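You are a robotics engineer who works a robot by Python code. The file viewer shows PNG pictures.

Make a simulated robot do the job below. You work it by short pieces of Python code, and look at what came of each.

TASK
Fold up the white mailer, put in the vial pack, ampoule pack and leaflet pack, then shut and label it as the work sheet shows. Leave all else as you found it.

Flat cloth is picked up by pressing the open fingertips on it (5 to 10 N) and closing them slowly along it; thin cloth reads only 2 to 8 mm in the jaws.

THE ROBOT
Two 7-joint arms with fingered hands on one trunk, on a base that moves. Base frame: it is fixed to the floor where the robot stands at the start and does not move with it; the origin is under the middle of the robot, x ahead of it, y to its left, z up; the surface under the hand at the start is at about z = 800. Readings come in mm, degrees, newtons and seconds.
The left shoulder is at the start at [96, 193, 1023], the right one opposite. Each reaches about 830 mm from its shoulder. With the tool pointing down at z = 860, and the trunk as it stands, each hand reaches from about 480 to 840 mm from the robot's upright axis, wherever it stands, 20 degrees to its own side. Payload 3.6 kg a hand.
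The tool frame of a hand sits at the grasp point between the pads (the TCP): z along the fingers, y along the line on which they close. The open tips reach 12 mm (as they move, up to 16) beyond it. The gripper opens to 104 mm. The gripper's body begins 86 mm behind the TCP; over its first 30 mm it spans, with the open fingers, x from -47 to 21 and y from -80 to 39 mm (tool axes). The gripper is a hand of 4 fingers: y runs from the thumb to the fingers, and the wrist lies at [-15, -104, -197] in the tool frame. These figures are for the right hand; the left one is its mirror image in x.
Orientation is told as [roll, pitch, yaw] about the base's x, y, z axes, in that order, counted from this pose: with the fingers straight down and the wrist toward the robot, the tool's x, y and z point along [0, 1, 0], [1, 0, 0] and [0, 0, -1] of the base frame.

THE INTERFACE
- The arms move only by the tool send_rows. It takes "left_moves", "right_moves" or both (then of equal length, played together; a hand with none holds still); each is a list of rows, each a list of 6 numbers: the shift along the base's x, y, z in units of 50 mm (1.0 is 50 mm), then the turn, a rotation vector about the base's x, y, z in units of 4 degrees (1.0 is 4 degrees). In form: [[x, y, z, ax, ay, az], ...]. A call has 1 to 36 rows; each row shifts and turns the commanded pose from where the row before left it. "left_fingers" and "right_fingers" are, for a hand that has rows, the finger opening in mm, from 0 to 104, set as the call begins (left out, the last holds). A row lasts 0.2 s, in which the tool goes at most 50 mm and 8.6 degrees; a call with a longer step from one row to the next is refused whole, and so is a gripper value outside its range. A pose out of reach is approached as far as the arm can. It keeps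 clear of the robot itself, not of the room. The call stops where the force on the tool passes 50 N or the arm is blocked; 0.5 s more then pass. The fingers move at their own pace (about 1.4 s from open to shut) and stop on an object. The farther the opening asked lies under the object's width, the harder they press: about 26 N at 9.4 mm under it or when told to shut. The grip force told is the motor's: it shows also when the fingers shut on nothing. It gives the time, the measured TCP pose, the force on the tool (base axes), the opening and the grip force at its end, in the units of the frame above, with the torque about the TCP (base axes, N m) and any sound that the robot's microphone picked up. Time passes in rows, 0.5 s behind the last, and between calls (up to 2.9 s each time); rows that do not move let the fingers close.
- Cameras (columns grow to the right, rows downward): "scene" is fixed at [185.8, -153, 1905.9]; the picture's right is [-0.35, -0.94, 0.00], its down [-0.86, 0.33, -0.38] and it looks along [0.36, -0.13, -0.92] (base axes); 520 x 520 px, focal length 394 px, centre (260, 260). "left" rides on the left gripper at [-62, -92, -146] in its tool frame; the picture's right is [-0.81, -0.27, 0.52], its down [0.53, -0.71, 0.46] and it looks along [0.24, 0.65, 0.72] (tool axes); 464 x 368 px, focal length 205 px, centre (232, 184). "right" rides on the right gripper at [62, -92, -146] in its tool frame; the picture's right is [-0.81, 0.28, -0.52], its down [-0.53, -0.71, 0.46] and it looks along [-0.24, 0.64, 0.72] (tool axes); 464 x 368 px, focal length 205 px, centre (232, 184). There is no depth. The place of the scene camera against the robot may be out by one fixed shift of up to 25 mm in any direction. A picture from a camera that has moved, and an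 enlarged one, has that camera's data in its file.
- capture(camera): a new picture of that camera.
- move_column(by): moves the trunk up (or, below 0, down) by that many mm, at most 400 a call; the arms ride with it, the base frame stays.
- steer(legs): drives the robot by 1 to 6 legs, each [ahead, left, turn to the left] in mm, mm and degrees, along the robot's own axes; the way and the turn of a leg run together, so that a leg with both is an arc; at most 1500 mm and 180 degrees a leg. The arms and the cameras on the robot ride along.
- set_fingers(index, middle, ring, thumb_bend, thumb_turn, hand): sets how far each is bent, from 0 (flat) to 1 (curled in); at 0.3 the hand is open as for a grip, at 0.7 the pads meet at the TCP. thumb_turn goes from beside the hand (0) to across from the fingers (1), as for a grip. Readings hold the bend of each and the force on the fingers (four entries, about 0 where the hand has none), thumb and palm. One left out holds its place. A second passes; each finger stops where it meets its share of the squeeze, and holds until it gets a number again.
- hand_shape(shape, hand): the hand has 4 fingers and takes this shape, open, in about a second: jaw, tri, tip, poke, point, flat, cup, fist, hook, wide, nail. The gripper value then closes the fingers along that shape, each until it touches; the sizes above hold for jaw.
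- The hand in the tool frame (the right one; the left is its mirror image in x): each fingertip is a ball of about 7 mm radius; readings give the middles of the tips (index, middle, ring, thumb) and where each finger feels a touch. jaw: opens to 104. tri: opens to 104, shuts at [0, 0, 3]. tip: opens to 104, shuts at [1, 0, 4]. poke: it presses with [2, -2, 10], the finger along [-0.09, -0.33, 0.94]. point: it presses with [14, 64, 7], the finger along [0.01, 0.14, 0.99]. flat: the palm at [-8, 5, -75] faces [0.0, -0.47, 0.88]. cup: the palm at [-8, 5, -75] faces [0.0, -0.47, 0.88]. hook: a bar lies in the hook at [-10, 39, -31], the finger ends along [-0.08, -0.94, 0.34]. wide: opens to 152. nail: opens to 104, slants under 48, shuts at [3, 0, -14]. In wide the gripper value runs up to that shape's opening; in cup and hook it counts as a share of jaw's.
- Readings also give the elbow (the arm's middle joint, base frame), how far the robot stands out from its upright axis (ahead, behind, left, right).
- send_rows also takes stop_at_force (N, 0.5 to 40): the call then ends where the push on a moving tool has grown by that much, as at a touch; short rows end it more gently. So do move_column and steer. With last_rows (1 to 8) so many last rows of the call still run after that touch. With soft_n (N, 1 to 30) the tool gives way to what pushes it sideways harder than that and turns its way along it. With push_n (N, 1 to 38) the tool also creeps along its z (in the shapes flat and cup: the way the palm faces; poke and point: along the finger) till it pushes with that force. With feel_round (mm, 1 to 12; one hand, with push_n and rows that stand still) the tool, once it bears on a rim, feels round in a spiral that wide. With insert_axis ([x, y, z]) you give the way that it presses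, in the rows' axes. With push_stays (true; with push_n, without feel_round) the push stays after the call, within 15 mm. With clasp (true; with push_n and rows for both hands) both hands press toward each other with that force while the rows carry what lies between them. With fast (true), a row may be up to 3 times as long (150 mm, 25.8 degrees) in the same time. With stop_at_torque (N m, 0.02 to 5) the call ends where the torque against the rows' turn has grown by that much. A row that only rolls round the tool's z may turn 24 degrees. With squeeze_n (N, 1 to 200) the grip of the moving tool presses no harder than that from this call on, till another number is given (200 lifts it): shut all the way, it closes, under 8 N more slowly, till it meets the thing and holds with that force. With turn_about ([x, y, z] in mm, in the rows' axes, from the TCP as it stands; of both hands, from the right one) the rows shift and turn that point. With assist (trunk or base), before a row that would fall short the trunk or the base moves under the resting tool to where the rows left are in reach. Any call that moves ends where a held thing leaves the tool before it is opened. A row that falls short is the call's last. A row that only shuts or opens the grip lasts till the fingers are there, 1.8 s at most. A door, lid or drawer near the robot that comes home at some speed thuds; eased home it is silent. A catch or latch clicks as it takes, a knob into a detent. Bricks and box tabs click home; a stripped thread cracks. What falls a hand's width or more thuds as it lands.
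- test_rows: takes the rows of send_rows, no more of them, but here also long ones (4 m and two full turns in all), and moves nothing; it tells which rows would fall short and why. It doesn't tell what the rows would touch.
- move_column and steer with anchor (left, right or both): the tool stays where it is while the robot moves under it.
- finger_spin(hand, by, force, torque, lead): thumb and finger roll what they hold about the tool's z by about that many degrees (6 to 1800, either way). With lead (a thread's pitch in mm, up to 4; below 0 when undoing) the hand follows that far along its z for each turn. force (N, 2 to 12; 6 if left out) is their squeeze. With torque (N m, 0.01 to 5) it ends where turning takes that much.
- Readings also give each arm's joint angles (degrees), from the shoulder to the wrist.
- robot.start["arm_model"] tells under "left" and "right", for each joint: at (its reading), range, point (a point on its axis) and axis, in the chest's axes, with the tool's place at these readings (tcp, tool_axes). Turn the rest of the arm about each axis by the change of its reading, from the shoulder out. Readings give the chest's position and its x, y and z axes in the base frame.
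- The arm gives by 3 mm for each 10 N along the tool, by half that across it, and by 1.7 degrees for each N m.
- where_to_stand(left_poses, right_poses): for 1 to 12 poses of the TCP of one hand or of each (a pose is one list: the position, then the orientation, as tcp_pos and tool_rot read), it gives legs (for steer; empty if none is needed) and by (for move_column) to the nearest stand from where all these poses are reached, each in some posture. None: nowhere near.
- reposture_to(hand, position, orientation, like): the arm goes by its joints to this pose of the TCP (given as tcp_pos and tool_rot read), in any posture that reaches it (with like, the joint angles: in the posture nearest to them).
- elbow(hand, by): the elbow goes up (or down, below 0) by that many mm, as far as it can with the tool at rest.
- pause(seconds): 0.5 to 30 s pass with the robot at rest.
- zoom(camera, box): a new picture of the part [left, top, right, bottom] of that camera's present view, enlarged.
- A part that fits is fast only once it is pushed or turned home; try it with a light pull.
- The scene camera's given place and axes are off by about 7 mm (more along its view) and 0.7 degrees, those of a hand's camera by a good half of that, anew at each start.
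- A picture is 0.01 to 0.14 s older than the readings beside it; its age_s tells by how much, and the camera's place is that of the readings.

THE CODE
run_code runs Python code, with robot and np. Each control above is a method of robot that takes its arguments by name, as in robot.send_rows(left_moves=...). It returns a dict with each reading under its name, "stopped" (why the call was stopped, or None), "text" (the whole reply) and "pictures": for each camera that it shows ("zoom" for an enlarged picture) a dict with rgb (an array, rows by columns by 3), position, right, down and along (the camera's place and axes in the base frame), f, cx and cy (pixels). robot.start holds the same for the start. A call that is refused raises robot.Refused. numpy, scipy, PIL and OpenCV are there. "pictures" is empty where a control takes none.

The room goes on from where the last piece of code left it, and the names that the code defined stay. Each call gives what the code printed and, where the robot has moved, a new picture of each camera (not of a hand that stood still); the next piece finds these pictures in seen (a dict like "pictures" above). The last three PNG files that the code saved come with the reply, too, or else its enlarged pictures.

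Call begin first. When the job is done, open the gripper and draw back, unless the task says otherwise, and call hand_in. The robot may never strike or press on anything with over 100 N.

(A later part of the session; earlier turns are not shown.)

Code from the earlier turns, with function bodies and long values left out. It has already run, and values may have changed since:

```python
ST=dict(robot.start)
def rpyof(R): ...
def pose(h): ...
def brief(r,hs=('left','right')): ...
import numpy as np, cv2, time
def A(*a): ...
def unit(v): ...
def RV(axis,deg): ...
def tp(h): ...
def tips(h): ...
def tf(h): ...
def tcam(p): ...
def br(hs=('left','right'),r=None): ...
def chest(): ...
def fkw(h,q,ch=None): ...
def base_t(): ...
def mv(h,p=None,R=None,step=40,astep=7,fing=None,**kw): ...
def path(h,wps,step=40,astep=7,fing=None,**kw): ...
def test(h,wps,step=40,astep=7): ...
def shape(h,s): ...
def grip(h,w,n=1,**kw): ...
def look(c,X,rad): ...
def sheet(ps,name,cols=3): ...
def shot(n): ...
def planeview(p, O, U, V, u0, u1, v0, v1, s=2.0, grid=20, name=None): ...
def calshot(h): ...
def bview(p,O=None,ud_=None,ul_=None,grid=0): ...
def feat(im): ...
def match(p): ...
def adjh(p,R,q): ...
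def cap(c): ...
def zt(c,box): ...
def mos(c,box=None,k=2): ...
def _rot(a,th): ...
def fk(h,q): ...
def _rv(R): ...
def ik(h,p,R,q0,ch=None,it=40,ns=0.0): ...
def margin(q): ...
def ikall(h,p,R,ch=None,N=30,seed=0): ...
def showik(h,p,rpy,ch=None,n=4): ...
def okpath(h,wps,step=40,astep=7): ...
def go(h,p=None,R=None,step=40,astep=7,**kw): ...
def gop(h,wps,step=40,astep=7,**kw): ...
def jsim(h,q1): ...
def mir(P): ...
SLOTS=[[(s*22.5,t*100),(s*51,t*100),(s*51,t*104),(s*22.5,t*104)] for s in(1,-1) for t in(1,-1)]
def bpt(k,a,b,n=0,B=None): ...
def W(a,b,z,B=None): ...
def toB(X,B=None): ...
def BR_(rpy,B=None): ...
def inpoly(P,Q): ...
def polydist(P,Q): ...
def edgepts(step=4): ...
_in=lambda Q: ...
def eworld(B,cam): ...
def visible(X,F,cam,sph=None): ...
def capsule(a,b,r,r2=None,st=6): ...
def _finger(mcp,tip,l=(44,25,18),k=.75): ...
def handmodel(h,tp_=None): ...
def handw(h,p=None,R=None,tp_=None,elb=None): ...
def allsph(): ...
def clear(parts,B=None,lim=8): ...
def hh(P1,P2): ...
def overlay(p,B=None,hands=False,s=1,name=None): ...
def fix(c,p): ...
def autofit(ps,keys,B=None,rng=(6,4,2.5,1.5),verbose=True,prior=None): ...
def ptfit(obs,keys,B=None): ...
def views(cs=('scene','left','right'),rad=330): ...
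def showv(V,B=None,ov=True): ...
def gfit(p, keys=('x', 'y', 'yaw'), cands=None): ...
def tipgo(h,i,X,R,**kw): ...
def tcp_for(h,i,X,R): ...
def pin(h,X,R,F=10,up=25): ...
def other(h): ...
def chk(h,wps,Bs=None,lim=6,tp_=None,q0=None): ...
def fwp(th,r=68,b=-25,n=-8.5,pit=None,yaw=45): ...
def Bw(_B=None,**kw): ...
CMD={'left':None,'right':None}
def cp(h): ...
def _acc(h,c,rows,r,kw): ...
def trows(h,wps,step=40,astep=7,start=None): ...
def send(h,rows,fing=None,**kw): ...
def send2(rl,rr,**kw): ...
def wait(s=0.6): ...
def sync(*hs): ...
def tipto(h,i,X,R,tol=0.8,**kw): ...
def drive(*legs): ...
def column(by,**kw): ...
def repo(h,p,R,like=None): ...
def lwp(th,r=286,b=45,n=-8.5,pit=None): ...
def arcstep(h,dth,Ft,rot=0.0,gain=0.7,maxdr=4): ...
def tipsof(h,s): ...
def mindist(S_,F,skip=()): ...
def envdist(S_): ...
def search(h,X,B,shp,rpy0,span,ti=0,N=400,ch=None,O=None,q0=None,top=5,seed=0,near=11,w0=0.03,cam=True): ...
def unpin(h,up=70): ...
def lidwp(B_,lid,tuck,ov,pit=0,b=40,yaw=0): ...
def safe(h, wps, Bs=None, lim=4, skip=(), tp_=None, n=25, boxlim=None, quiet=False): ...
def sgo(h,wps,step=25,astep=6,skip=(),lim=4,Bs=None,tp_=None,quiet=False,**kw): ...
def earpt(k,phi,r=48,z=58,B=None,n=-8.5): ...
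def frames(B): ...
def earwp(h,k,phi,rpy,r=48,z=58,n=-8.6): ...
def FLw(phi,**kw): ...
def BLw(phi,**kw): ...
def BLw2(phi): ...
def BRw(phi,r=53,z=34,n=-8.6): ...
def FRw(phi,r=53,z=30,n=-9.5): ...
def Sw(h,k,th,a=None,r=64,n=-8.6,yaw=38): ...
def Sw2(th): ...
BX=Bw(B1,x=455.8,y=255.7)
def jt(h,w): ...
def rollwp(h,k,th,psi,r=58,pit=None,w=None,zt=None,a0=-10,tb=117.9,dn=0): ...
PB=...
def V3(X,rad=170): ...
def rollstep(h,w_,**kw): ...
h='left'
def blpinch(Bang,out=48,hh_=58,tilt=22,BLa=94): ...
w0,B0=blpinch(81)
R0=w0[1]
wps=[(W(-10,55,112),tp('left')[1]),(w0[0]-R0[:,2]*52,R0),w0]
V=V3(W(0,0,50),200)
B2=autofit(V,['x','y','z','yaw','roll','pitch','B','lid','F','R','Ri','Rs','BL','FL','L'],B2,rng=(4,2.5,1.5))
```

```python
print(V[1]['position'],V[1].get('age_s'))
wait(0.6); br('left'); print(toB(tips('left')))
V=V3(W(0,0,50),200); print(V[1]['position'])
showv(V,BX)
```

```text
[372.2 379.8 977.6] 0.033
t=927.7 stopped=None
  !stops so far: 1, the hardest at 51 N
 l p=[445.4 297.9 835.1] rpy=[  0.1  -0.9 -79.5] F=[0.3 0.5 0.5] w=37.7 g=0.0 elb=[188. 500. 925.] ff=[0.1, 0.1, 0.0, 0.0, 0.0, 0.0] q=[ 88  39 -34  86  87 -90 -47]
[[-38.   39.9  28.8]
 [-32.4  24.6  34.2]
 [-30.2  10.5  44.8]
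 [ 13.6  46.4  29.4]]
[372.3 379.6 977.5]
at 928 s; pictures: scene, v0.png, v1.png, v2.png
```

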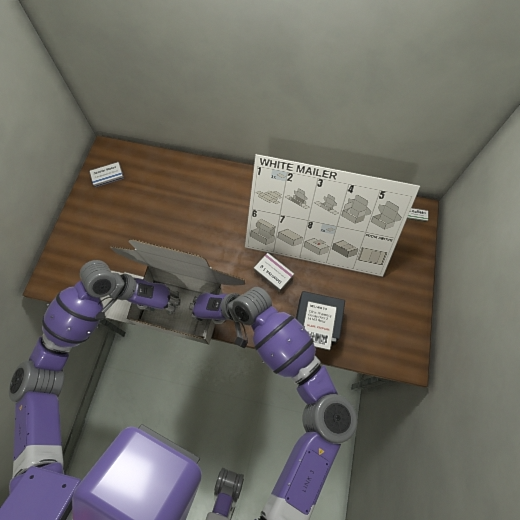

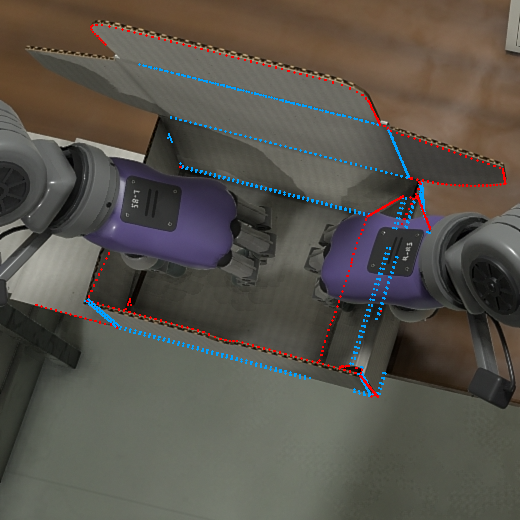

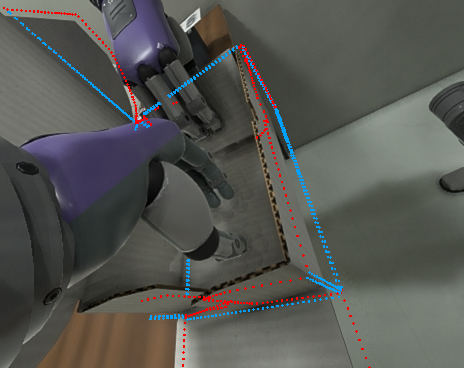

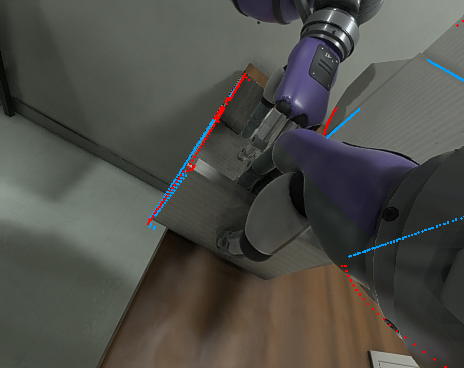

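```python
import types
def gnames(co):
    s=set(co.co_names)
    for c in co.co_consts:
        if isinstance(c,types.CodeType): s|=gnames(c)
    return s
G=globals(); used={}
for k_,v_ in list(G.items()):
    if isinstance(v_,types.FunctionType) and v_.__globals__ is G and k_ not in('gnames','f'):
        for n_ in gnames(v_.__code__):
            if n_ in G and not callable(G[n_]) and not isinstance(G[n_],types.ModuleType): used.setdefault(n_,[]).append(k_)
print(used)
R0=np.array([[0,1,0],[1,0,0],[0,0,-1.]])
print(tp('left'),toB(tips('left')),CMD)
```

```text
{'robot': ['zm', 'mosaic', 'send', 'test', 'shape', 'cap', 'calshot', 'repo', 'okpath', 'send2', 'wait', 'drive', 'column'], 'SZ': ['mosaic', 'look'], 'cams': ['res'], 'names': ['res'], 'C': ['res'], 'ST': ['upd', 'pose', 'brief', 'tp', 'tips', 'tf', 'br', 'chest', 'base_t', 'shot', 'jsim', 'handmodel', 'handw', 'tipgo', 'tcp_for', 'pin', 'chk', 'arcstep', 'search', 'safe', 'rollstep'], 'R0': ['Rof', 'rpyof'], 'T': ['rpyof', 'seg', 'tp', 'tips', 'tf', 'tcam', 'br', 'chest', 'fkw', 'base_t', 'trows', 'adjh', 'ik', 'repo', 'eworld', 'handw', 'pin', '_acc', 'search', 'safe'], '_M': ['fk'], 'TY': ['base_t'], 'HS': ['shot'], 'CAL': ['calshot', 'res2'], 'udT': ['bview', 'match'], 'cenT': ['bview', 'match'], 's_': ['bview', 'match'], 'ulT': ['bview', 'match'], 'fp': ['match'], 'F0': ['match'], 'ST0': ['res2'], 'M': ['res2'], 'uvS': ['res2'], 'HE': ['fix', '_fix0'], 'QS': ['fix', '_fix0'], 'LIM': ['ik', 'margin'], 'CMD': ['repo', 'cp', '_acc', 'sync', 'drive', 'column', 'unpin'], 'ANG': ['frames'], 'PAN': ['frames', 'edgepts', '_in', 'visible', 'clear', 'mindist'], 'BX': ['bpt', 'W', 'toB', 'BR_', 'clear', 'overlay', 'autofit', 'ptfit', 'pin', 'Bw', 'safe'], 'SLOTS': ['edgepts', '_in'], 'TH': ['eworld', 'clear', 'mindist'],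 'EP': ['eworld', 'autofit'], 'EK': ['eworld', 'visible'], 'ECRE': ['overlay', 'autofit'], 'TIPS': ['tipsof'], 'OBST': ['envdist'], 'SHEET': ['envdist'], 'JT': ['jt']}
(array([445.4, 297.9, 835.1]), array([[ 1. ,  0.2,  0. ],
       [ 0.2, -1. , -0. ],
       [ 0. ,  0. , -1. ]])) [[-12.2  15.2  30.7]
 [  4.2  20.3  29.4]
 [ 21.3  22.5  33.7]
 [-16.7  67.   29.2]] {'left': (array([445.3, 298.1, 835.3]), array([[ 1. ,  0.2,  0. ],
       [ 0.2, -1. , -0. ],
       [ 0. ,  0. , -1. ]])), 'right': (array([443.8, 159.8, 846.8]), array([[-1. ,  0. ,  0. ],
       [ 0. ,  1. ,  0.1],
       [-0. ,  0.1, -1. ]]))}
at 928 s; pictures: none, as the robot has not moved
```

```python
PROT={k:globals()[k] for k in ['R0','T','_M','TY','HE','QS','LIM','ANG','PAN','SLOTS','TH','EP','EK','ECRE','TIPS','SHEET','JT','SZ']}
def guard():
    for k,v in PROT.items():
        if globals()[k] is not v: print('RESTORED',k); globals()[k]=v
V=V3(W(0,0,50),200)
B2=autofit(V,['x','y','z','yaw','roll','pitch','B','lid','F'],BX,rng=(6,4,2.5,1.5))
B2=autofit(V,['x','y','z','yaw','roll','pitch','B','lid','F','R','Ri','Rs','BL','FL','L'],B2,rng=(4,2.5,1.5))
showv(V,B2)
```

```text
fit {'x': 457.2, 'y': 256.6, 'z': 799.8, 'yaw': -1.3, 'roll': 0.2, 'pitch': -1.1, 'B': 80.5, 'lid': 11.8, 'F': 90.4} n 747 med 0.33
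fit {'x': 457.1, 'y': 256.8, 'z': 799.8, 'yaw': -1.3, 'roll': 0.1, 'pitch': -1.1, 'B': 80.5, 'lid': 11.8, 'F': 90.4, 'R': 90.5, 'Ri': 117.8, 'Rs': 32.3, 'BL': 96.5, 'FL': 90.8, 'L': 0.8} n 759 med 0.26
at 928 s; pictures: v0.png, v1.png, v2.png
```

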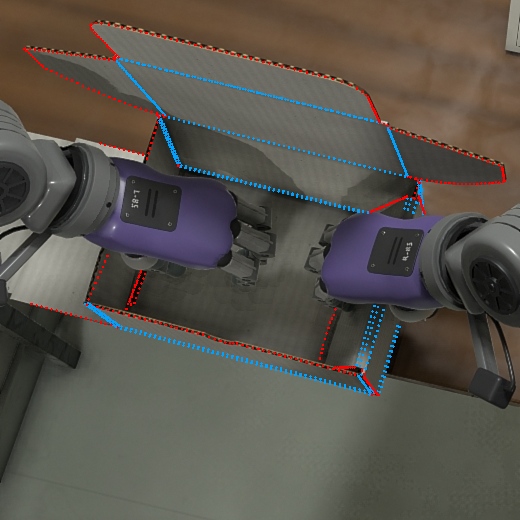

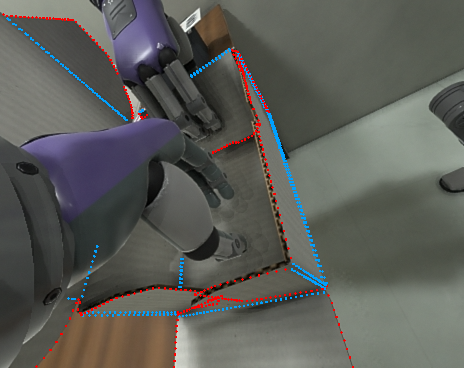

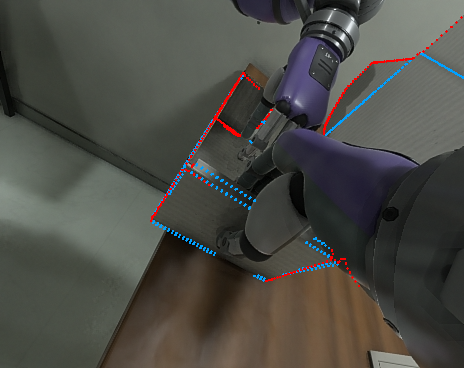

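```python
BX.update(x=456.4,y=256.2,yaw=-1.5,B=80.6,BL=96,FL=91,R=91,F=90.5,lid=12)
wA,bA=blpinch(80.6,BLa=95)
RA=wA[1]
wps=[(W(-12,45,112),tp('left')[1]),(wA[0]-RA[:,2]*52,RA),wA]
if safe('left',wps,skip=('index-box','middle-box','ring-box','thumb-box')):
    r=gop('left',wps[:2],step=20); r=go('left',*wA,step=10,stop_at_force=5); br('left'); print(r['stopped'],toB(tips('left')))
    V=V3(W(30,60,50),150); showv(V,BX)
```

```text
left near: {} q_end [ 90  48 -36  86  91 -79 -70]
t=932.4 stopped=None
  !left joints allow a turn about the tool's z of: [130.0, -210.0]
  !stops so far: 1, the hardest at 51 N
 l p=[490.  356.7 866.8] rpy=[ 21.6  -1.7 -87.2] F=[ 0.4 -0.1 -0.5] w=37.7 g=0.0 elb=[171. 523. 932.] ff=[0.0, 0.1, 0.0, 0.0, 0.0, 0.0] q=[ 86  44 -27  86  86 -84 -70]
None [[ 28.3  75.1  60.7]
 [ 44.4  77.9  65.7]
 [ 58.9  77.8  76. ]
 [ 30.7 127.   60.9]]
at 932 s; pictures: scene, left, v0.png, v1.png, v2.png
```

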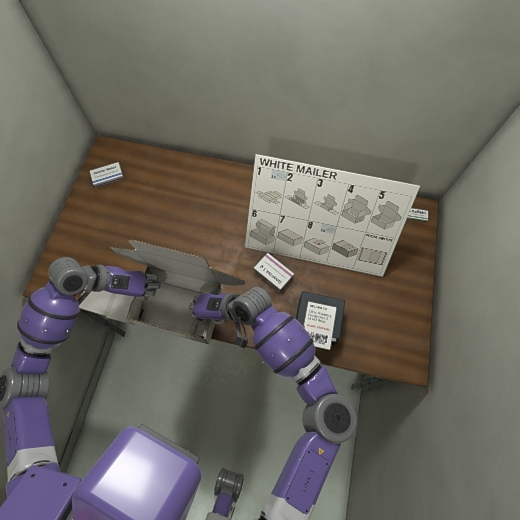

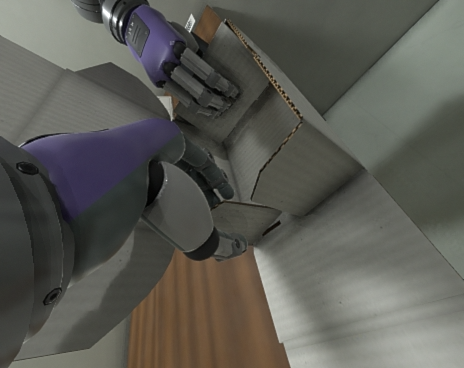

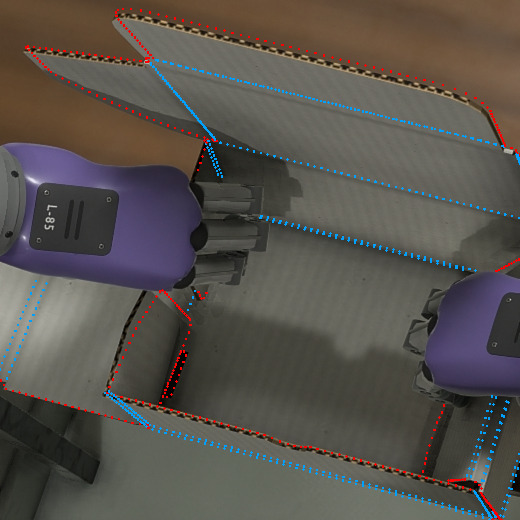

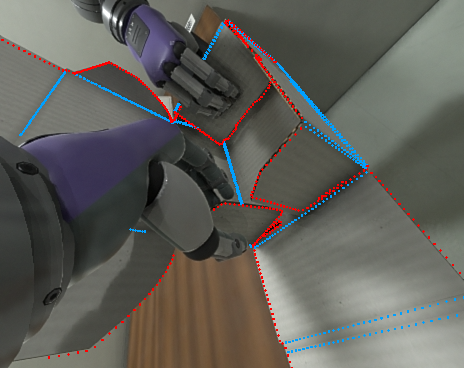

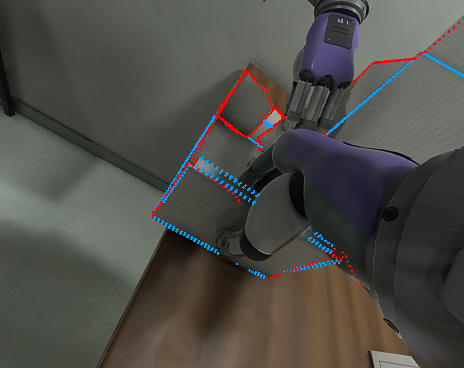

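```python
r=grip('left',0,2,squeeze_n=14); br('left')
r=rollstep('right',PB[6])
for Bang in (84,87,90):
    w_,b_=blpinch(Bang,BLa=94)
    r=path('left',[w_],step=3,astep=1.5); br('left'); print(tf('right'))
V=V3(W(0,0,50),200)
B2=autofit(V,['x','y','yaw','B','lid','F'],Bw(B=89,Rs=60,Ri=80),rng=(8,6,4,2.5,1.5))
showv(V,B2)
```

```text
t=934.7 stopped=None
  !left joints allow a turn about the tool's z of: [130.0, -210.0]
  !stops so far: 1, the hardest at 51 N
 l p=[490.1 356.6 866.7] rpy=[ 21.6  -1.6 -87.2] F=[-1.3 -0.2 -0.8] w=1.8 g=14.0 elb=[171. 523. 932.] ff=[3.6, 3.4, 2.0, 0.0, 7.8, 0.0] q=[ 86  44 -27  86  86 -84 -70]
w 37/35 F [ 0.3  0.6 -0.7] ff [0.3, 0.2, 0.2, 0.1, 0.0, 0.0] mid [-66.   48.2] thumb [-115.9   43.1] None []
t=937.5 stopped=None
  !left joints allow a turn about the tool's z of: [130.0, -210.0]
  !stops so far: 1, the hardest at 51 N
 l p=[485.9 356.  865.6] rpy=[ 25.2  -1.4 -87.9] F=[-0.9  0.   0.8] w=0.6 g=14.3 elb=[158. 531. 927.] ff=[6.8, 4.4, 1.3, 0.0, 12.4, 0.1] q=[ 83  46 -26  90  85 -81 -71]
[-0.4  1.1  1.3]
t=938.4 stopped=None
  !left joints allow a turn about the tool's z of: [140.0, -220.0]
  !stops so far: 1, the hardest at 51 N
 l p=[482.5 356.4 862.8] rpy=[ 28.1  -1.6 -88.2] F=[-1.1 -1.4  1.3] w=0.7 g=14.4 elb=[146. 536. 920.] ff=[6.8, 4.6, 1.5, 0.0, 12.3, 0.1] q=[ 80  47 -24  94  85 -78 -72]
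[0.3 0.7 0.6]
t=939.0 stopped=None
  !left joints allow a turn about the tool's z of: [140.0, -220.0]
  !stops so far: 1, the hardest at 51 N
 l p=[479.1 356.7 860.8] rpy=[ 31.2  -2.  -88.3] F=[ 0.7 -1.   1.8] w=0.6 g=13.7 elb=[134. 544. 920.] ff=[6.5, 4.8, 1.8, 0.0, 12.4, 0.1] q=[ 77  49 -24  97  86 -74 -74]
[-0.7  0.6  0.8]
fit {'x': 457.5, 'y': 259.8, 'yaw': -0.7, 'B': 90.5, 'lid': 11.4, 'F': 88.6} n 775 med 0.41
at 939 s; pictures: scene, right, left, v0.png, v1.png, v2.png
```

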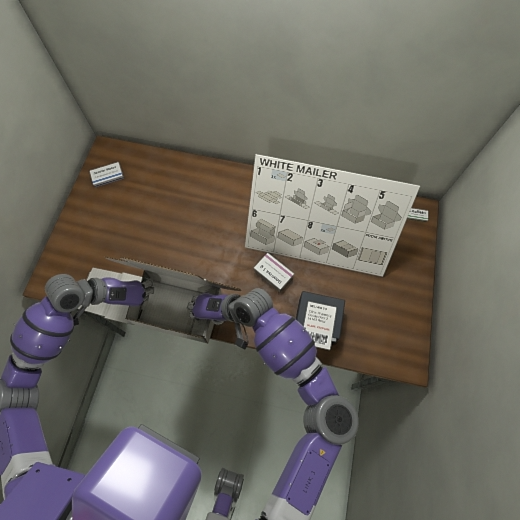

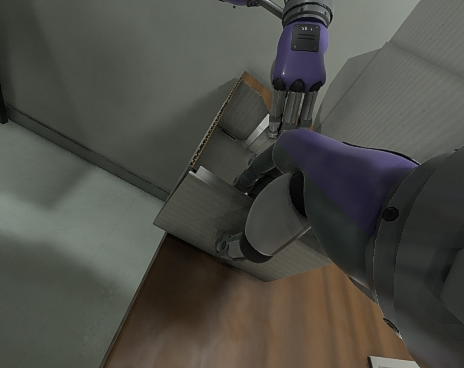

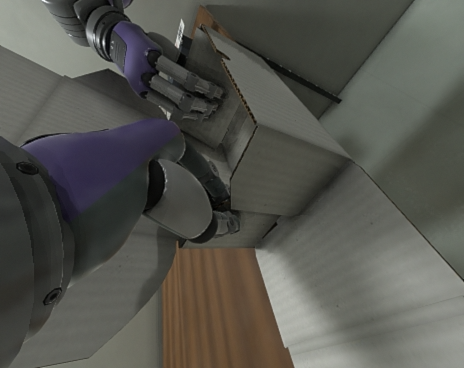

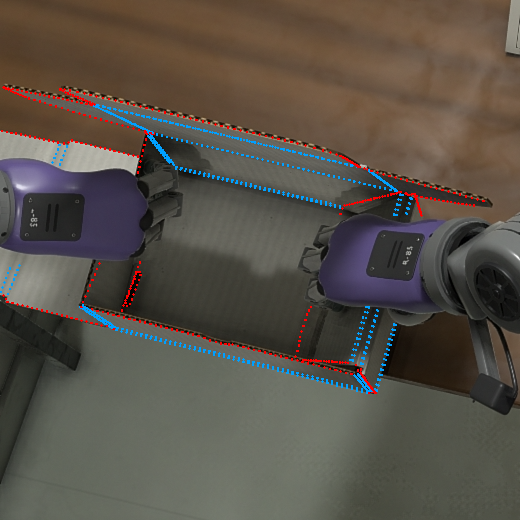

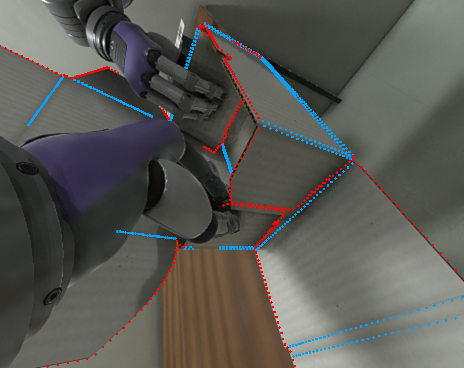

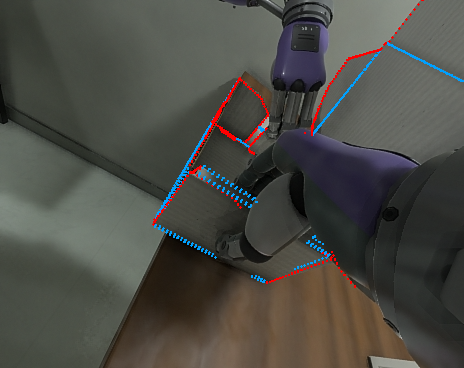

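```python
B2=autofit(V,['x','y','yaw','B','lid','F','R','Rs','Ri'],B2,rng=(8,6,4,2.5,1.5))
BX.update({k:B2[k] for k in ['x','y','yaw','B','lid','F','R','Rs','Ri']})
PC=[rollwp('right','R',90,psi,zt=z_) for psi,z_ in((150,44),(158,44),(165,43),(172,42),(180,40))]
print([(toB(w[0][0]),round(w[2]),round(w[3])) for w in PC],toB(tp('right')[0]))
for w_ in PC[:3]:
    r=rollstep('right',w_); print('   left',tf('left'))
    if ST['right_grip_force']>14: break
sheet([look('scene',W(0,-95,60),110),look('left',W(-50,-90,50),70),look('right',W(-60,-105,70),60)],'s.png',3)
```

```text
fit {'x': 457.3, 'y': 261.5, 'yaw': -0.7, 'B': 90.3, 'lid': 11.6, 'F': 88.7, 'R': 86.8, 'Rs': 56.0, 'Ri': 94.8} n 810 med 0.34
[(array([ -9.7, -90.5,  47.7]), 37, 2), (array([ -9.4, -94.2,  45. ]), 31, 8), (array([ -9. , -97.8,  42.7]), 25, 12), (array([  -9.5, -100.6,   41.1]), 19, 17), (array([ -10. , -103.6,   38.9]), 11, 22)] [-11.7 -98.8  49.2]
w 37/38 F [ 0.5 -1.1 -0.6] ff [0.4, 0.3, 0.0, 0.0, 1.4, 0.0] mid [-65.6  42.4] thumb [-117.4   44.4] None []
   left [ 0.2 -0.5  0.8]
w 31/24 F [-0.2 -0.4 -0.1] ff [0.6, 0.0, 0.3, 0.0, 0.9, 0.0] mid [-75.9  39. ] thumb [-107.9   45.6] None []
   left [-0.2  0.8  0.2]
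w 25/23 F [0.6 0.4 0.9] ff [0.2, 0.9, 0.1, 0.0, 0.1, 0.0] mid [-81.2  36.2] thumb [-119.6   44.6] None []
   left [-0.8 -0.4  0.8]
at 943 s; pictures: scene, right, s.png
```

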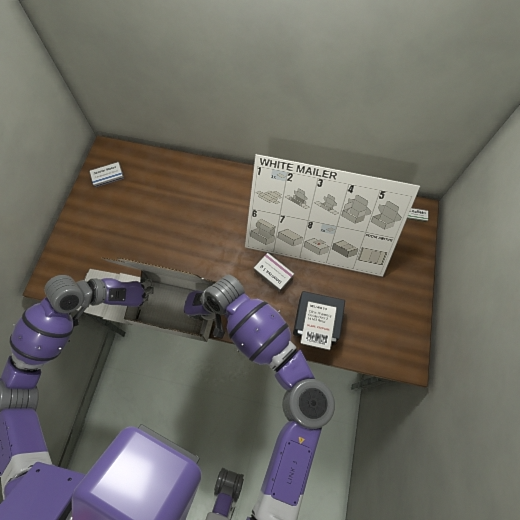

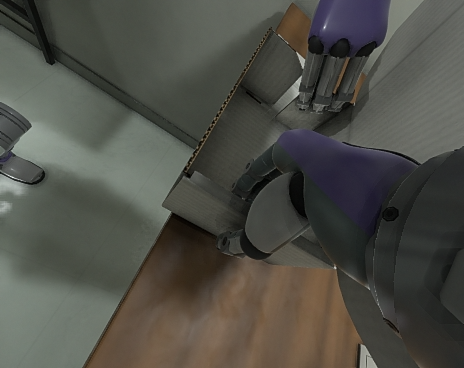

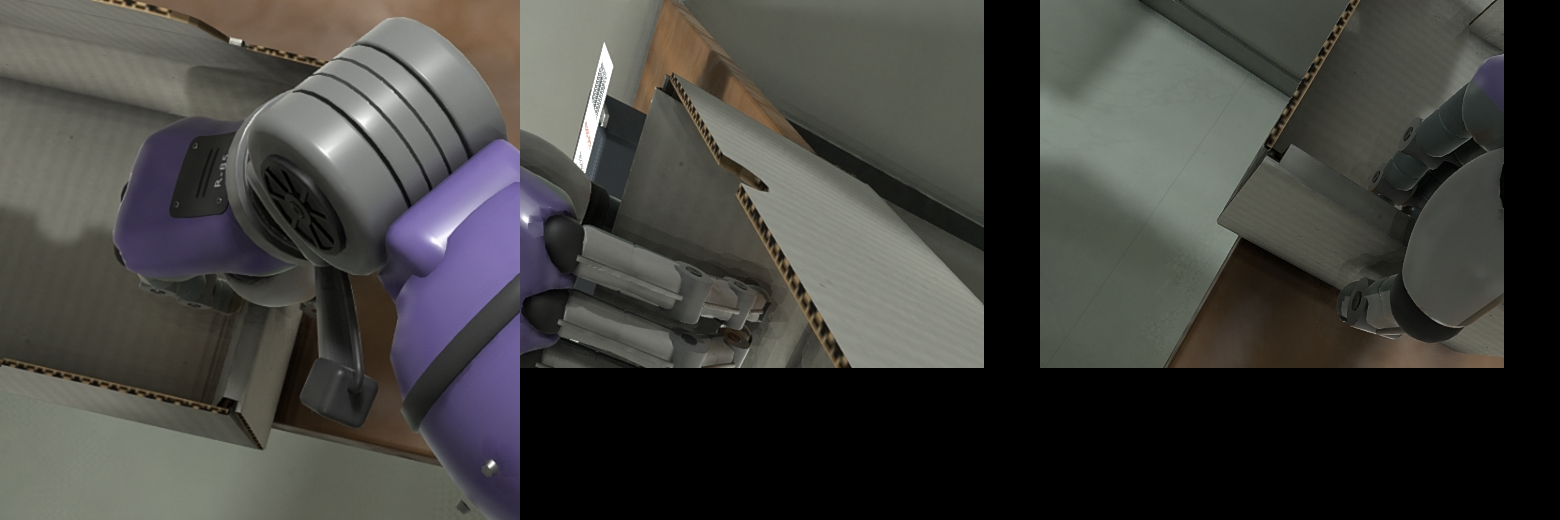

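```python
for psi,w_,pit in((171,18,6),(176,12,3),(180,8,2)):
    wp=rollwp('right','R',90,psi,r=53,pit=pit,w=w_)
    r=rollstep('right',wp); print('   left',tf('left'),[l for l in r['text'].split('\n') if 'heard' in l or 'micro' in l or 'noise' in l])
    if ST['right_grip_force']>20: break
print(r['text'][-700:])
sheet([look('scene',W(0,-95,60),110),look('left',W(-20,-90,30),90),look('right',W(-60,-105,70),60)],'s.png',3)
```

```text
w 18/18 F [0.  1.4 0.6] ff [0.4, 0.5, 0.0, 0.1, 0.1, 0.0] mid [-85.5  37.9] thumb [-121.    42.6] None []
   left [-0.4  0.1  0.8] []
w 12/14 F [ 0.1  0.1 -0.2] ff [4.0, 0.1, 1.9, 0.0, 6.1, 0.0] mid [-91.9  40. ] thumb [-113.3   42.2] None []
   left [-0.1 -0.1 -0.5] []
w 8/12 F [ 0.3 -0.1  0.9] ff [7.2, 2.0, 3.1, 0.0, 12.9, 0.1] mid [-92.9  39.7] thumb [-113.    41.3] None []
   left [0.4 0.5 1. ] []
ght_finger forces: [7.2, 2.0, 3.1, 0.0, 12.9, 0.1]
right_fingertips: [[6.4, 9.9, 2.2], [-11.1, 10.7, 2.1], [-26.4, 9.9, 1.0], [-0.2, -9.4, 1.1]]
right_touch: [[6.2, 5.0, 2.8], [-11.3, 5.1, 2.5], [-28.5, 5.9, 0.6], [-0.2, -3.8, 0.9]]
right_joint angles: [117.7, 21.4, -80.1, 76.9, 102.4, -66.8, -38.4]
right_elbow: [139.6, -281.0, 1019.0]
right joints allow a turn about the tool's z of: [190.0, -50.0]
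trunk travel left (down, up): [-286.0, 250.0]
robot x, y, heading: [-30.4, 168.4, -33.4]
stands out: [631.0, 287.0, 498.0, 351.0]
chest position: [29.6, 126.1, 1066.5]
chest axes: [[0.6826, -0.4521, -0.5741], [0.5522, 0.8337, 0.0001], [0.4786, -0.3171, 0.8188]]
stops so far: 1, the hardest at 51 N
at 946 s; pictures: scene, right, s.png
```

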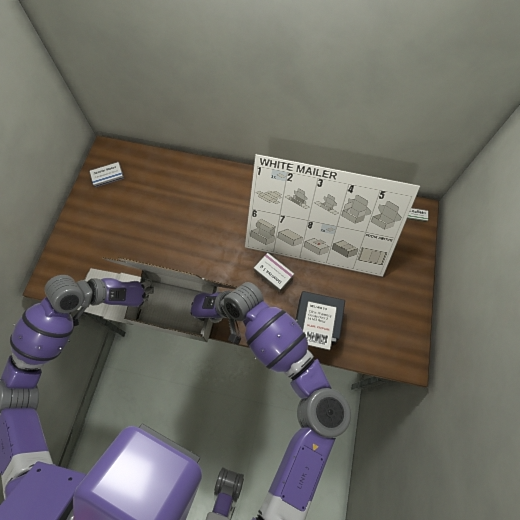

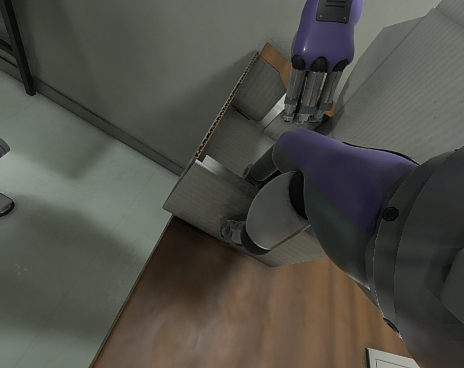

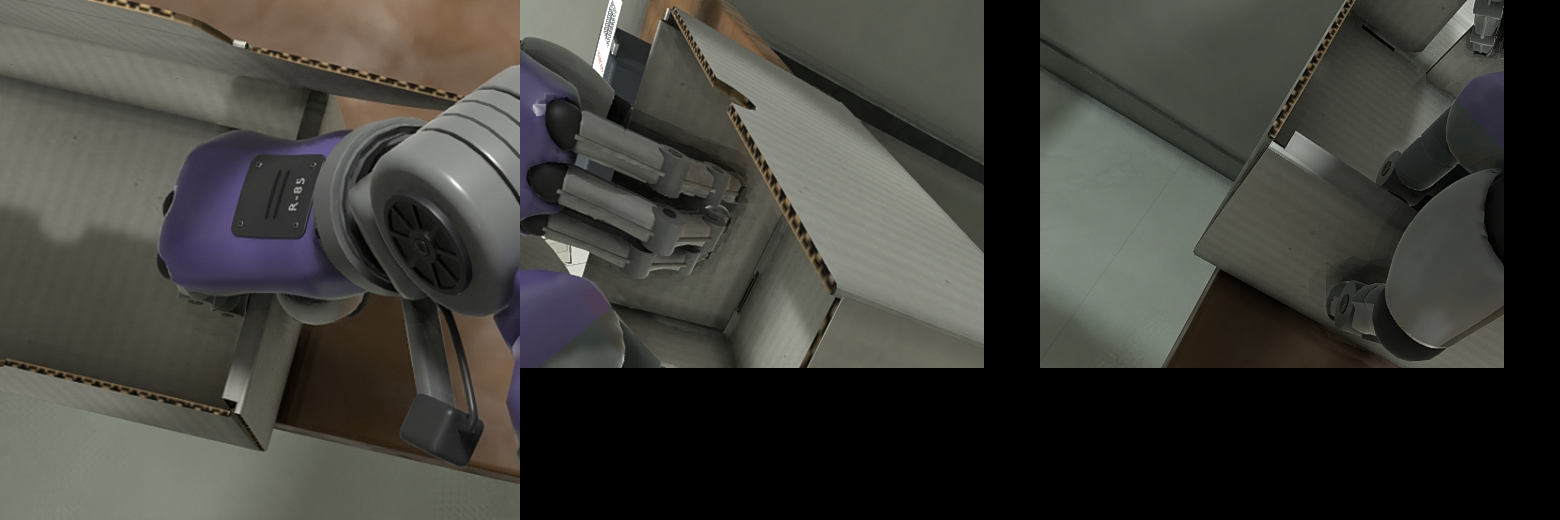

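```python
p1=look('left',W(37,-102,2),35); p2=look('right',W(-66,-105,88),25); p3=look('left',W(-66,-105,88),30)
V=[look('left',W(20,-102,30),80),look('right',W(-60,-105,70),60),look('scene',W(0,-95,60),110)]
B2=autofit(V,['x','y','yaw','R','Rs','Ri'],Bw(R=90,Rs=75,Ri=105),rng=(6,4,2.5,1.5))
sheet([p1,p2,p3],'s.png',3); overlay(V[0],B2,s=2,name='o.png')
```

```text
fit {'x': 459.1, 'y': 262.7, 'yaw': -0.4, 'R': 92.1, 'Rs': 56.0, 'Ri': 120.1} n 274 med 0.33
at 946 s; pictures: s.png, o.png
```

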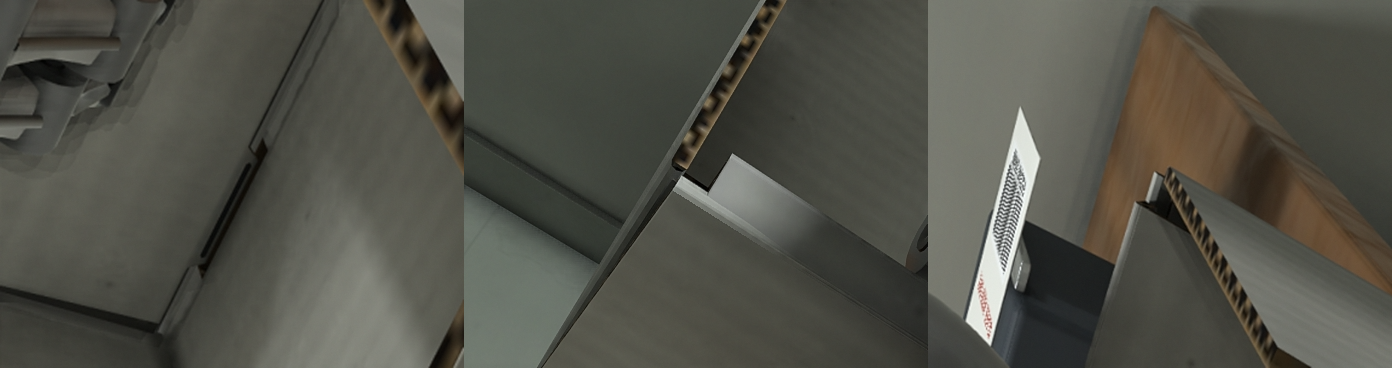

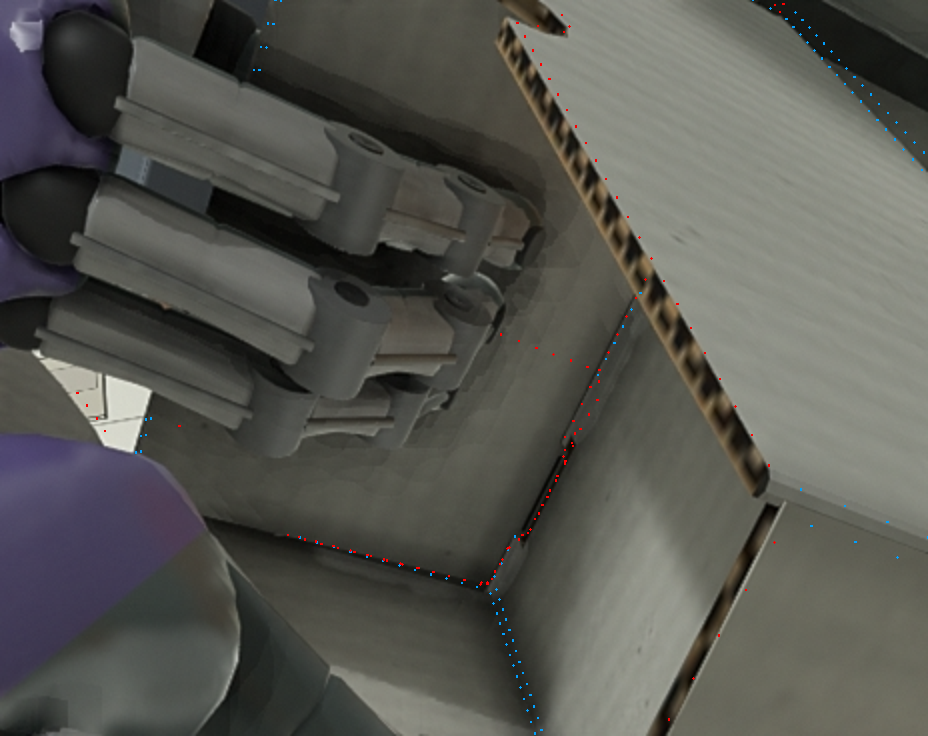

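```python
BX.update({k:B2[k] for k in ['x','y','yaw','R','Rs','Ri']})
print(SLOTS, toB(tips('right')))
def snd(r): return [l for l in r['text'].split('\n') if any(s in l.lower() for s in('sound','click','heard','micro','thud'))]
r=grip('right',12,2); print(ST['right_finger forces'],ST['right_gripper_width'])
Rr=BR_([0,0,90]); 
for z_ in (34,26,22,19):
    r=mv('right',W(-10,-104.5,z_),Rr,step=3,astep=2,stop_at_force=8)
    print(z_,toB(tp('right')[0]),tf('right'),ST['right_finger forces'],ST['right_gripper_width'],r['stopped'],snd(r),'L',tf('left'))
    if r['stopped']: break
print(ST['right_touch'] if 'right_touch' in ST else '')
```

```text
[[(22.5, 100), (51, 100), (51, 104), (22.5, 104)], [(22.5, -100), (51, -100), (51, -104), (22.5, -104)], [(-22.5, 100), (-51, 100), (-51, 104), (-22.5, 104)], [(-22.5, -100), (-51, -100), (-51, -104), (-22.5, -104)]] [[ -16.7  -95.    39.5]
 [   0.8  -94.2   39.7]
 [  16.1  -95.    40.9]
 [ -10.1 -114.2   41.3]]
[1.2, 0.4, 0.7, 0.0, 1.8, 0.1] 13.4
34 [  -9.1 -105.2   35. ] [0.7 1.8 2.4] [1.3, 0.0, 1.6, 0.0, 2.1, 0.0] 12.2 None [] L [ 0.9 -0.  -0.2]
26 [  -8.3 -105.    25.3] [0.7 1.9 0.7] [0.9, 0.1, 0.9, 0.1, 0.3, 0.0] 8.1 None [] L [-0.1 -0.4  0.8]
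22 [  -8.3 -106.3   23.1] [0.4 1.8 1. ] [0.8, 0.2, 1.1, 0.0, 0.0, 0.0] 8.3 None [] L [-0.1 -0.8 -0.8]
19 [  -8.  -106.1   18.8] [0.8 2.3 1. ] [1.0, 0.1, 1.0, 0.0, 0.2, 0.0] 8.3 None [] L [-0.  -0.9 -0.1]
[[5.5, 3.6, 3.9], None, [-27.6, 4.8, 0.2], None]
at 950 s; pictures: scene, right
```

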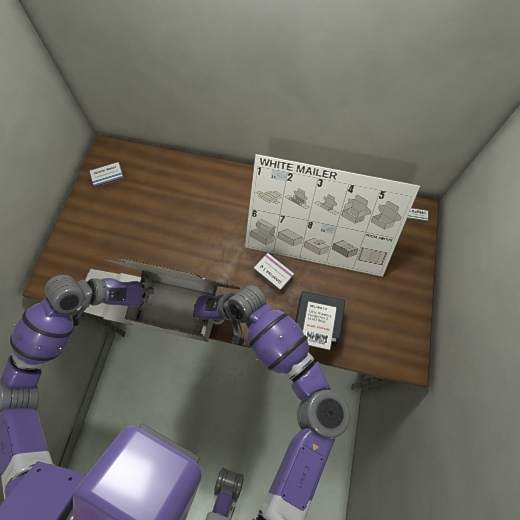

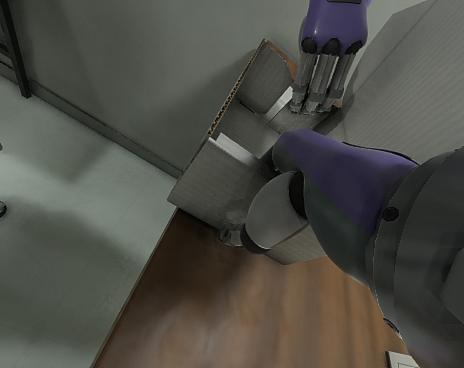

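```python
print(toB(tips('right')))
p1=look('left',W(37,-102,2),35); p2=look('right',W(-66,-105,88),25); p3=look('left',W(0,-105,88),60)
for z_ in (16,13.5):
    r=mv('right',W(-10,-104.5,z_),Rr,step=1.5,astep=2,stop_at_force=14)
    print(z_,toB(tp('right')[0]),tf('right'),ST['right_finger forces'],ST['right_gripper_width'],r['stopped'],snd(r),'L',tf('left'),ST['right_touch'])
    if r['stopped'] or tf('right')[2]>6: break
sheet([p1,p2,p3,look('left',W(37,-102,2),35),look('right',W(-66,-105,88),25),look('left',W(0,-105,88),60)],'s.png',3)
```

```text
[[ -14.   -95.7   14.4]
 [   2.7  -95.7   14.6]
 [  19.8  -94.8   17.8]
 [  -7.  -118.9   16.3]]
16 [  -8.8 -105.5   16.9] [0.3 1.3 1.1] [0.7, 0.1, 0.8, 0.0, 0.1, 0.1] 8.3 None [] L [-0.2 -0.5  0.7] [[6.2, 4.0, 4.0], None, [-27.6, 4.9, 1.2], None]
13.5 [  -8.6 -106.1   14.6] [-0.4  1.9  1. ] [0.8, 0.2, 1.1, 0.0, 0.3, 0.1] 8.3 None [] L [ 0.7 -0.7 -0.9] [[5.6, 4.0, 4.4], None, [-27.4, 4.9, 0.9], None]
at 952 s; pictures: scene, right, s.png
```

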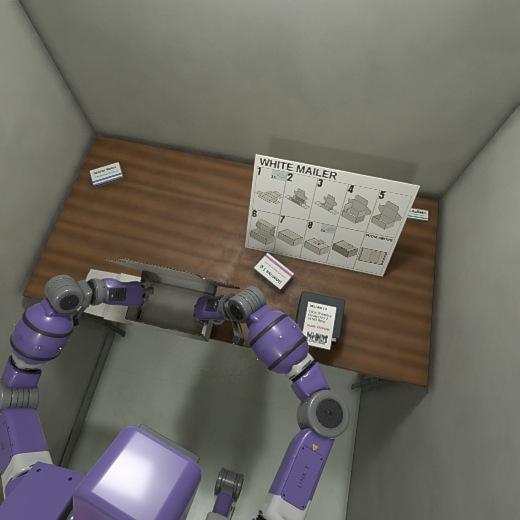

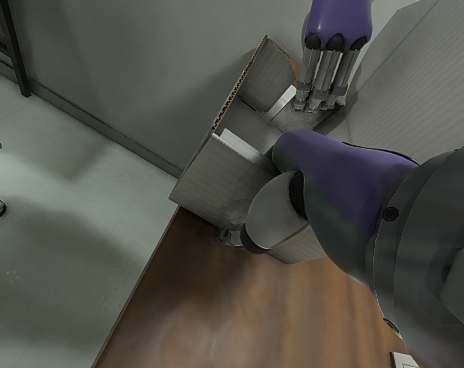

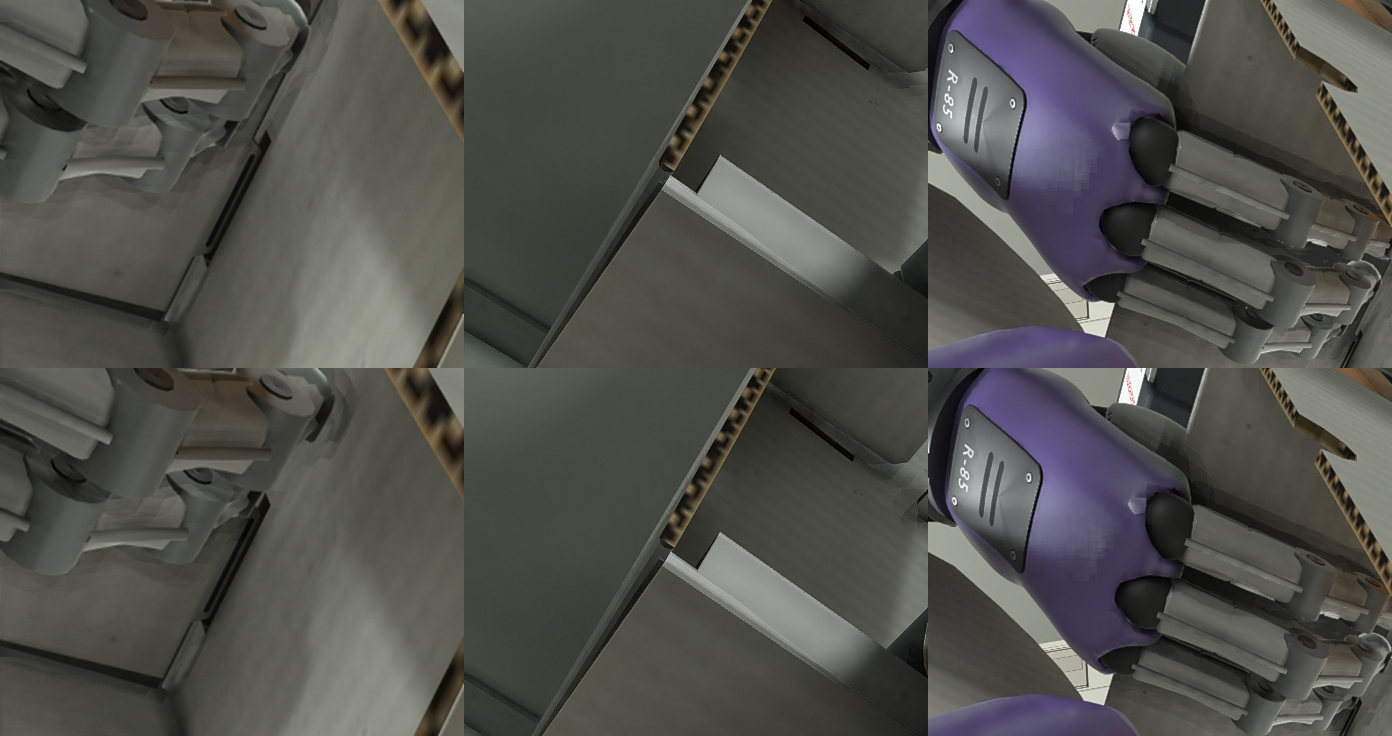

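```python
tl=np.array(ST['right_fingertips'])
def tiltpose(pit,z_,b_=-95.0):
    R=BR_([0,pit,90]); return W(1,b_,z_)-R@tl[1],R
for pit in (-4,-8,-12,-16):
    r=mv('right',*tiltpose(pit,11),step=2,astep=1.5,stop_at_force=10)
    print(pit,toB(tips('right'))[[1,3]].ravel(),tf('right'),ST['right_finger forces'],ST['right_gripper_width'],r['stopped'],snd(r),'L',tf('left'),ST['right_touch'])
    if r['stopped'] or np.linalg.norm(tf('right'))>6: break
sheet([look('left',W(37,-102,2),35),look('right',W(-66,-105,88),25),look('left',W(0,-105,88),60)],'s.png',3)
```

```text
-4 [   4.2  -95.7   11.    -5.4 -119.    11.1] [0.8 1.3 0. ] [0.6, 0.1, 1.0, 0.0, 0.3, 0.4] 8.3 None [] L [-0.3 -2.  -0.4] [[5.9, 4.3, 4.2], None, [-28.6, 4.5, 0.0], None]
-8 [   1.4  -95.1   12.9   -9.  -119.4   11. ] [-0.3  3.5  3.2] [0.2, 0.0, 0.7, 0.0, 1.3, 4.4] 7.9 None [] L [-1.8 -2.   1.1] [None, None, [-27.2, 5.5, 1.2], [-0.1, -7.0, 4.5]]
-12 [   2.1  -95.6   13.4   -8.2 -120.2    9.1] [0.  3.  5.1] [0.2, 0.0, 0.7, 0.0, 0.9, 5.1] 7.5 None [] L [-1.4 -2.4  0.2] [None, None, [-27.7, 5.2, -0.7], [0.0, -8.5, 5.0]]
-16 [   2.2  -94.7   13.8   -8.  -119.     7.8] [-0.2  3.9  7.9] [1.4, 0.0, 1.8, 0.1, 3.4, 5.9] 7.7 None [] L [-0.  -1.9  1. ] [[10.9, 20.5, -70.6], None, [-30.7, 22.2, -71.1], [0.5, -10.7, 4.6]]
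at 956 s; pictures: scene, right, s.png
```

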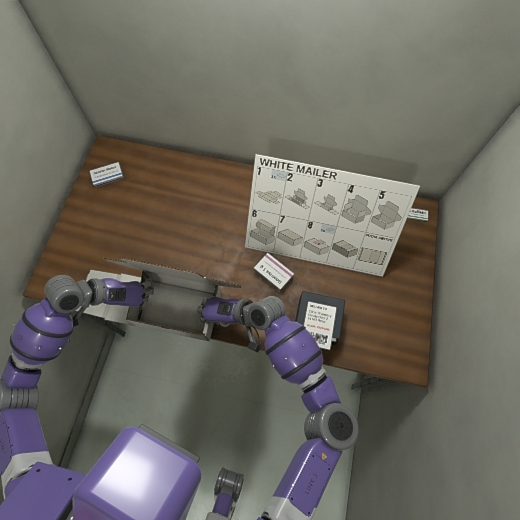

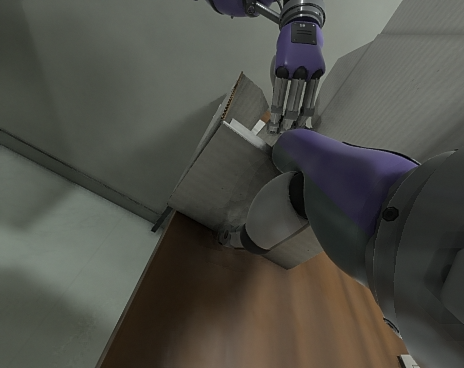

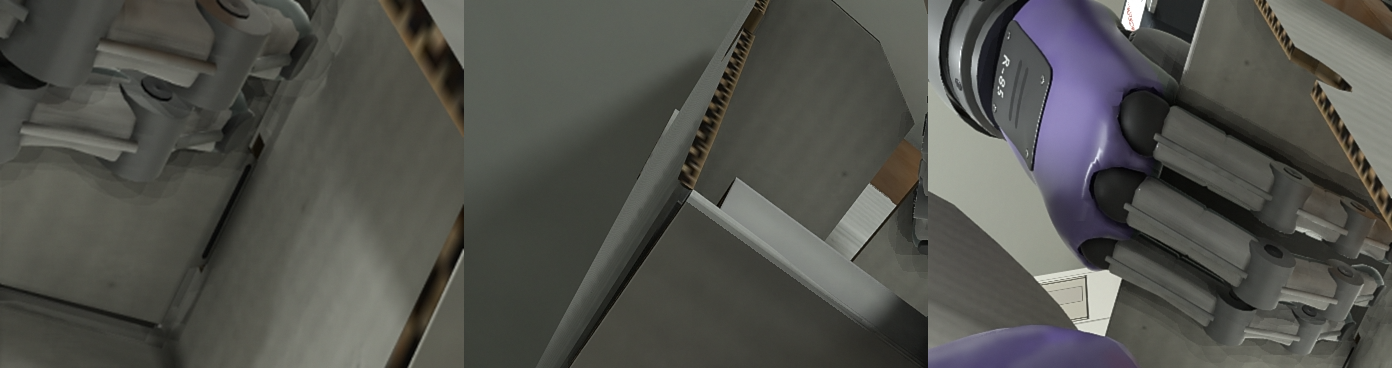

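```python
r=mv('right',*tiltpose(-10,12.5),step=2,astep=2)
r=grip('right',0,2,squeeze_n=8); print(toB(tips('right'))[[1,3]].ravel(),tf('right'),ST['right_finger forces'],ST['right_gripper_width'],snd(r))
ims=[look('left',W(37,-102,2),30)]
for z_ in (10,8,6):
    r=mv('right',*tiltpose(-10,z_),step=1.5,astep=1.5)
    print(z_,toB(tips('right'))[[1,3]].ravel(),tf('right'),ST['right_finger forces'],ST['right_gripper_width'],r['stopped'],snd(r),'L',tf('left'),ST['right_touch'])
    ims.append(look('left',W(37,-102,2),30))
    if r['stopped'] or np.linalg.norm(tf('right'))>22 or snd(r): break
sheet(ims,'s.png',2)
```

```text
[   1.7  -97.4   14.1   -8.4 -117.8   12.4] [0.2 0.2 1.2] [3.9, 1.9, 2.3, 0.0, 5.8, 3.2] 6.9 []
10 [   3.3  -96.1   13.3   -6.9 -116.5   11.5] [-1.2 -0.5  7.1] [4.1, 2.0, 2.6, 0.1, 7.0, 5.7] 6.9 None [] L [ 0.5 -1.5  1.9] [[5.5, 4.5, 2.6], [-10.6, 5.1, 2.7], [-28.0, 6.5, 0.6], [0.1, -5.2, 3.8]]
8 [   3.3  -96.    13.1   -6.8 -116.5   11.2] [-0.3 -0.9 10.2] [4.1, 2.0, 2.6, 0.0, 7.9, 7.3] 6.9 None [] L [ 1.9 -0.5  0.1] [[5.5, 3.9, 2.9], [-10.7, 5.1, 3.4], [-27.7, 6.4, 0.1], [-0.2, -4.4, 3.9]]
6 [   3.4  -94.8   11.4   -6.5 -115.3    9.2] [-0.6 -3.4 14.1] [4.1, 1.9, 2.1, 0.1, 9.4, 9.1] 6.9 None [] L [ 1.4 -0.   0.8] [[5.5, 4.0, 2.3], [-10.8, 5.1, 3.0], [-28.4, 6.1, -0.7], [-0.5, -5.1, 4.0]]
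at 960 s; pictures: scene, right, s.png
```

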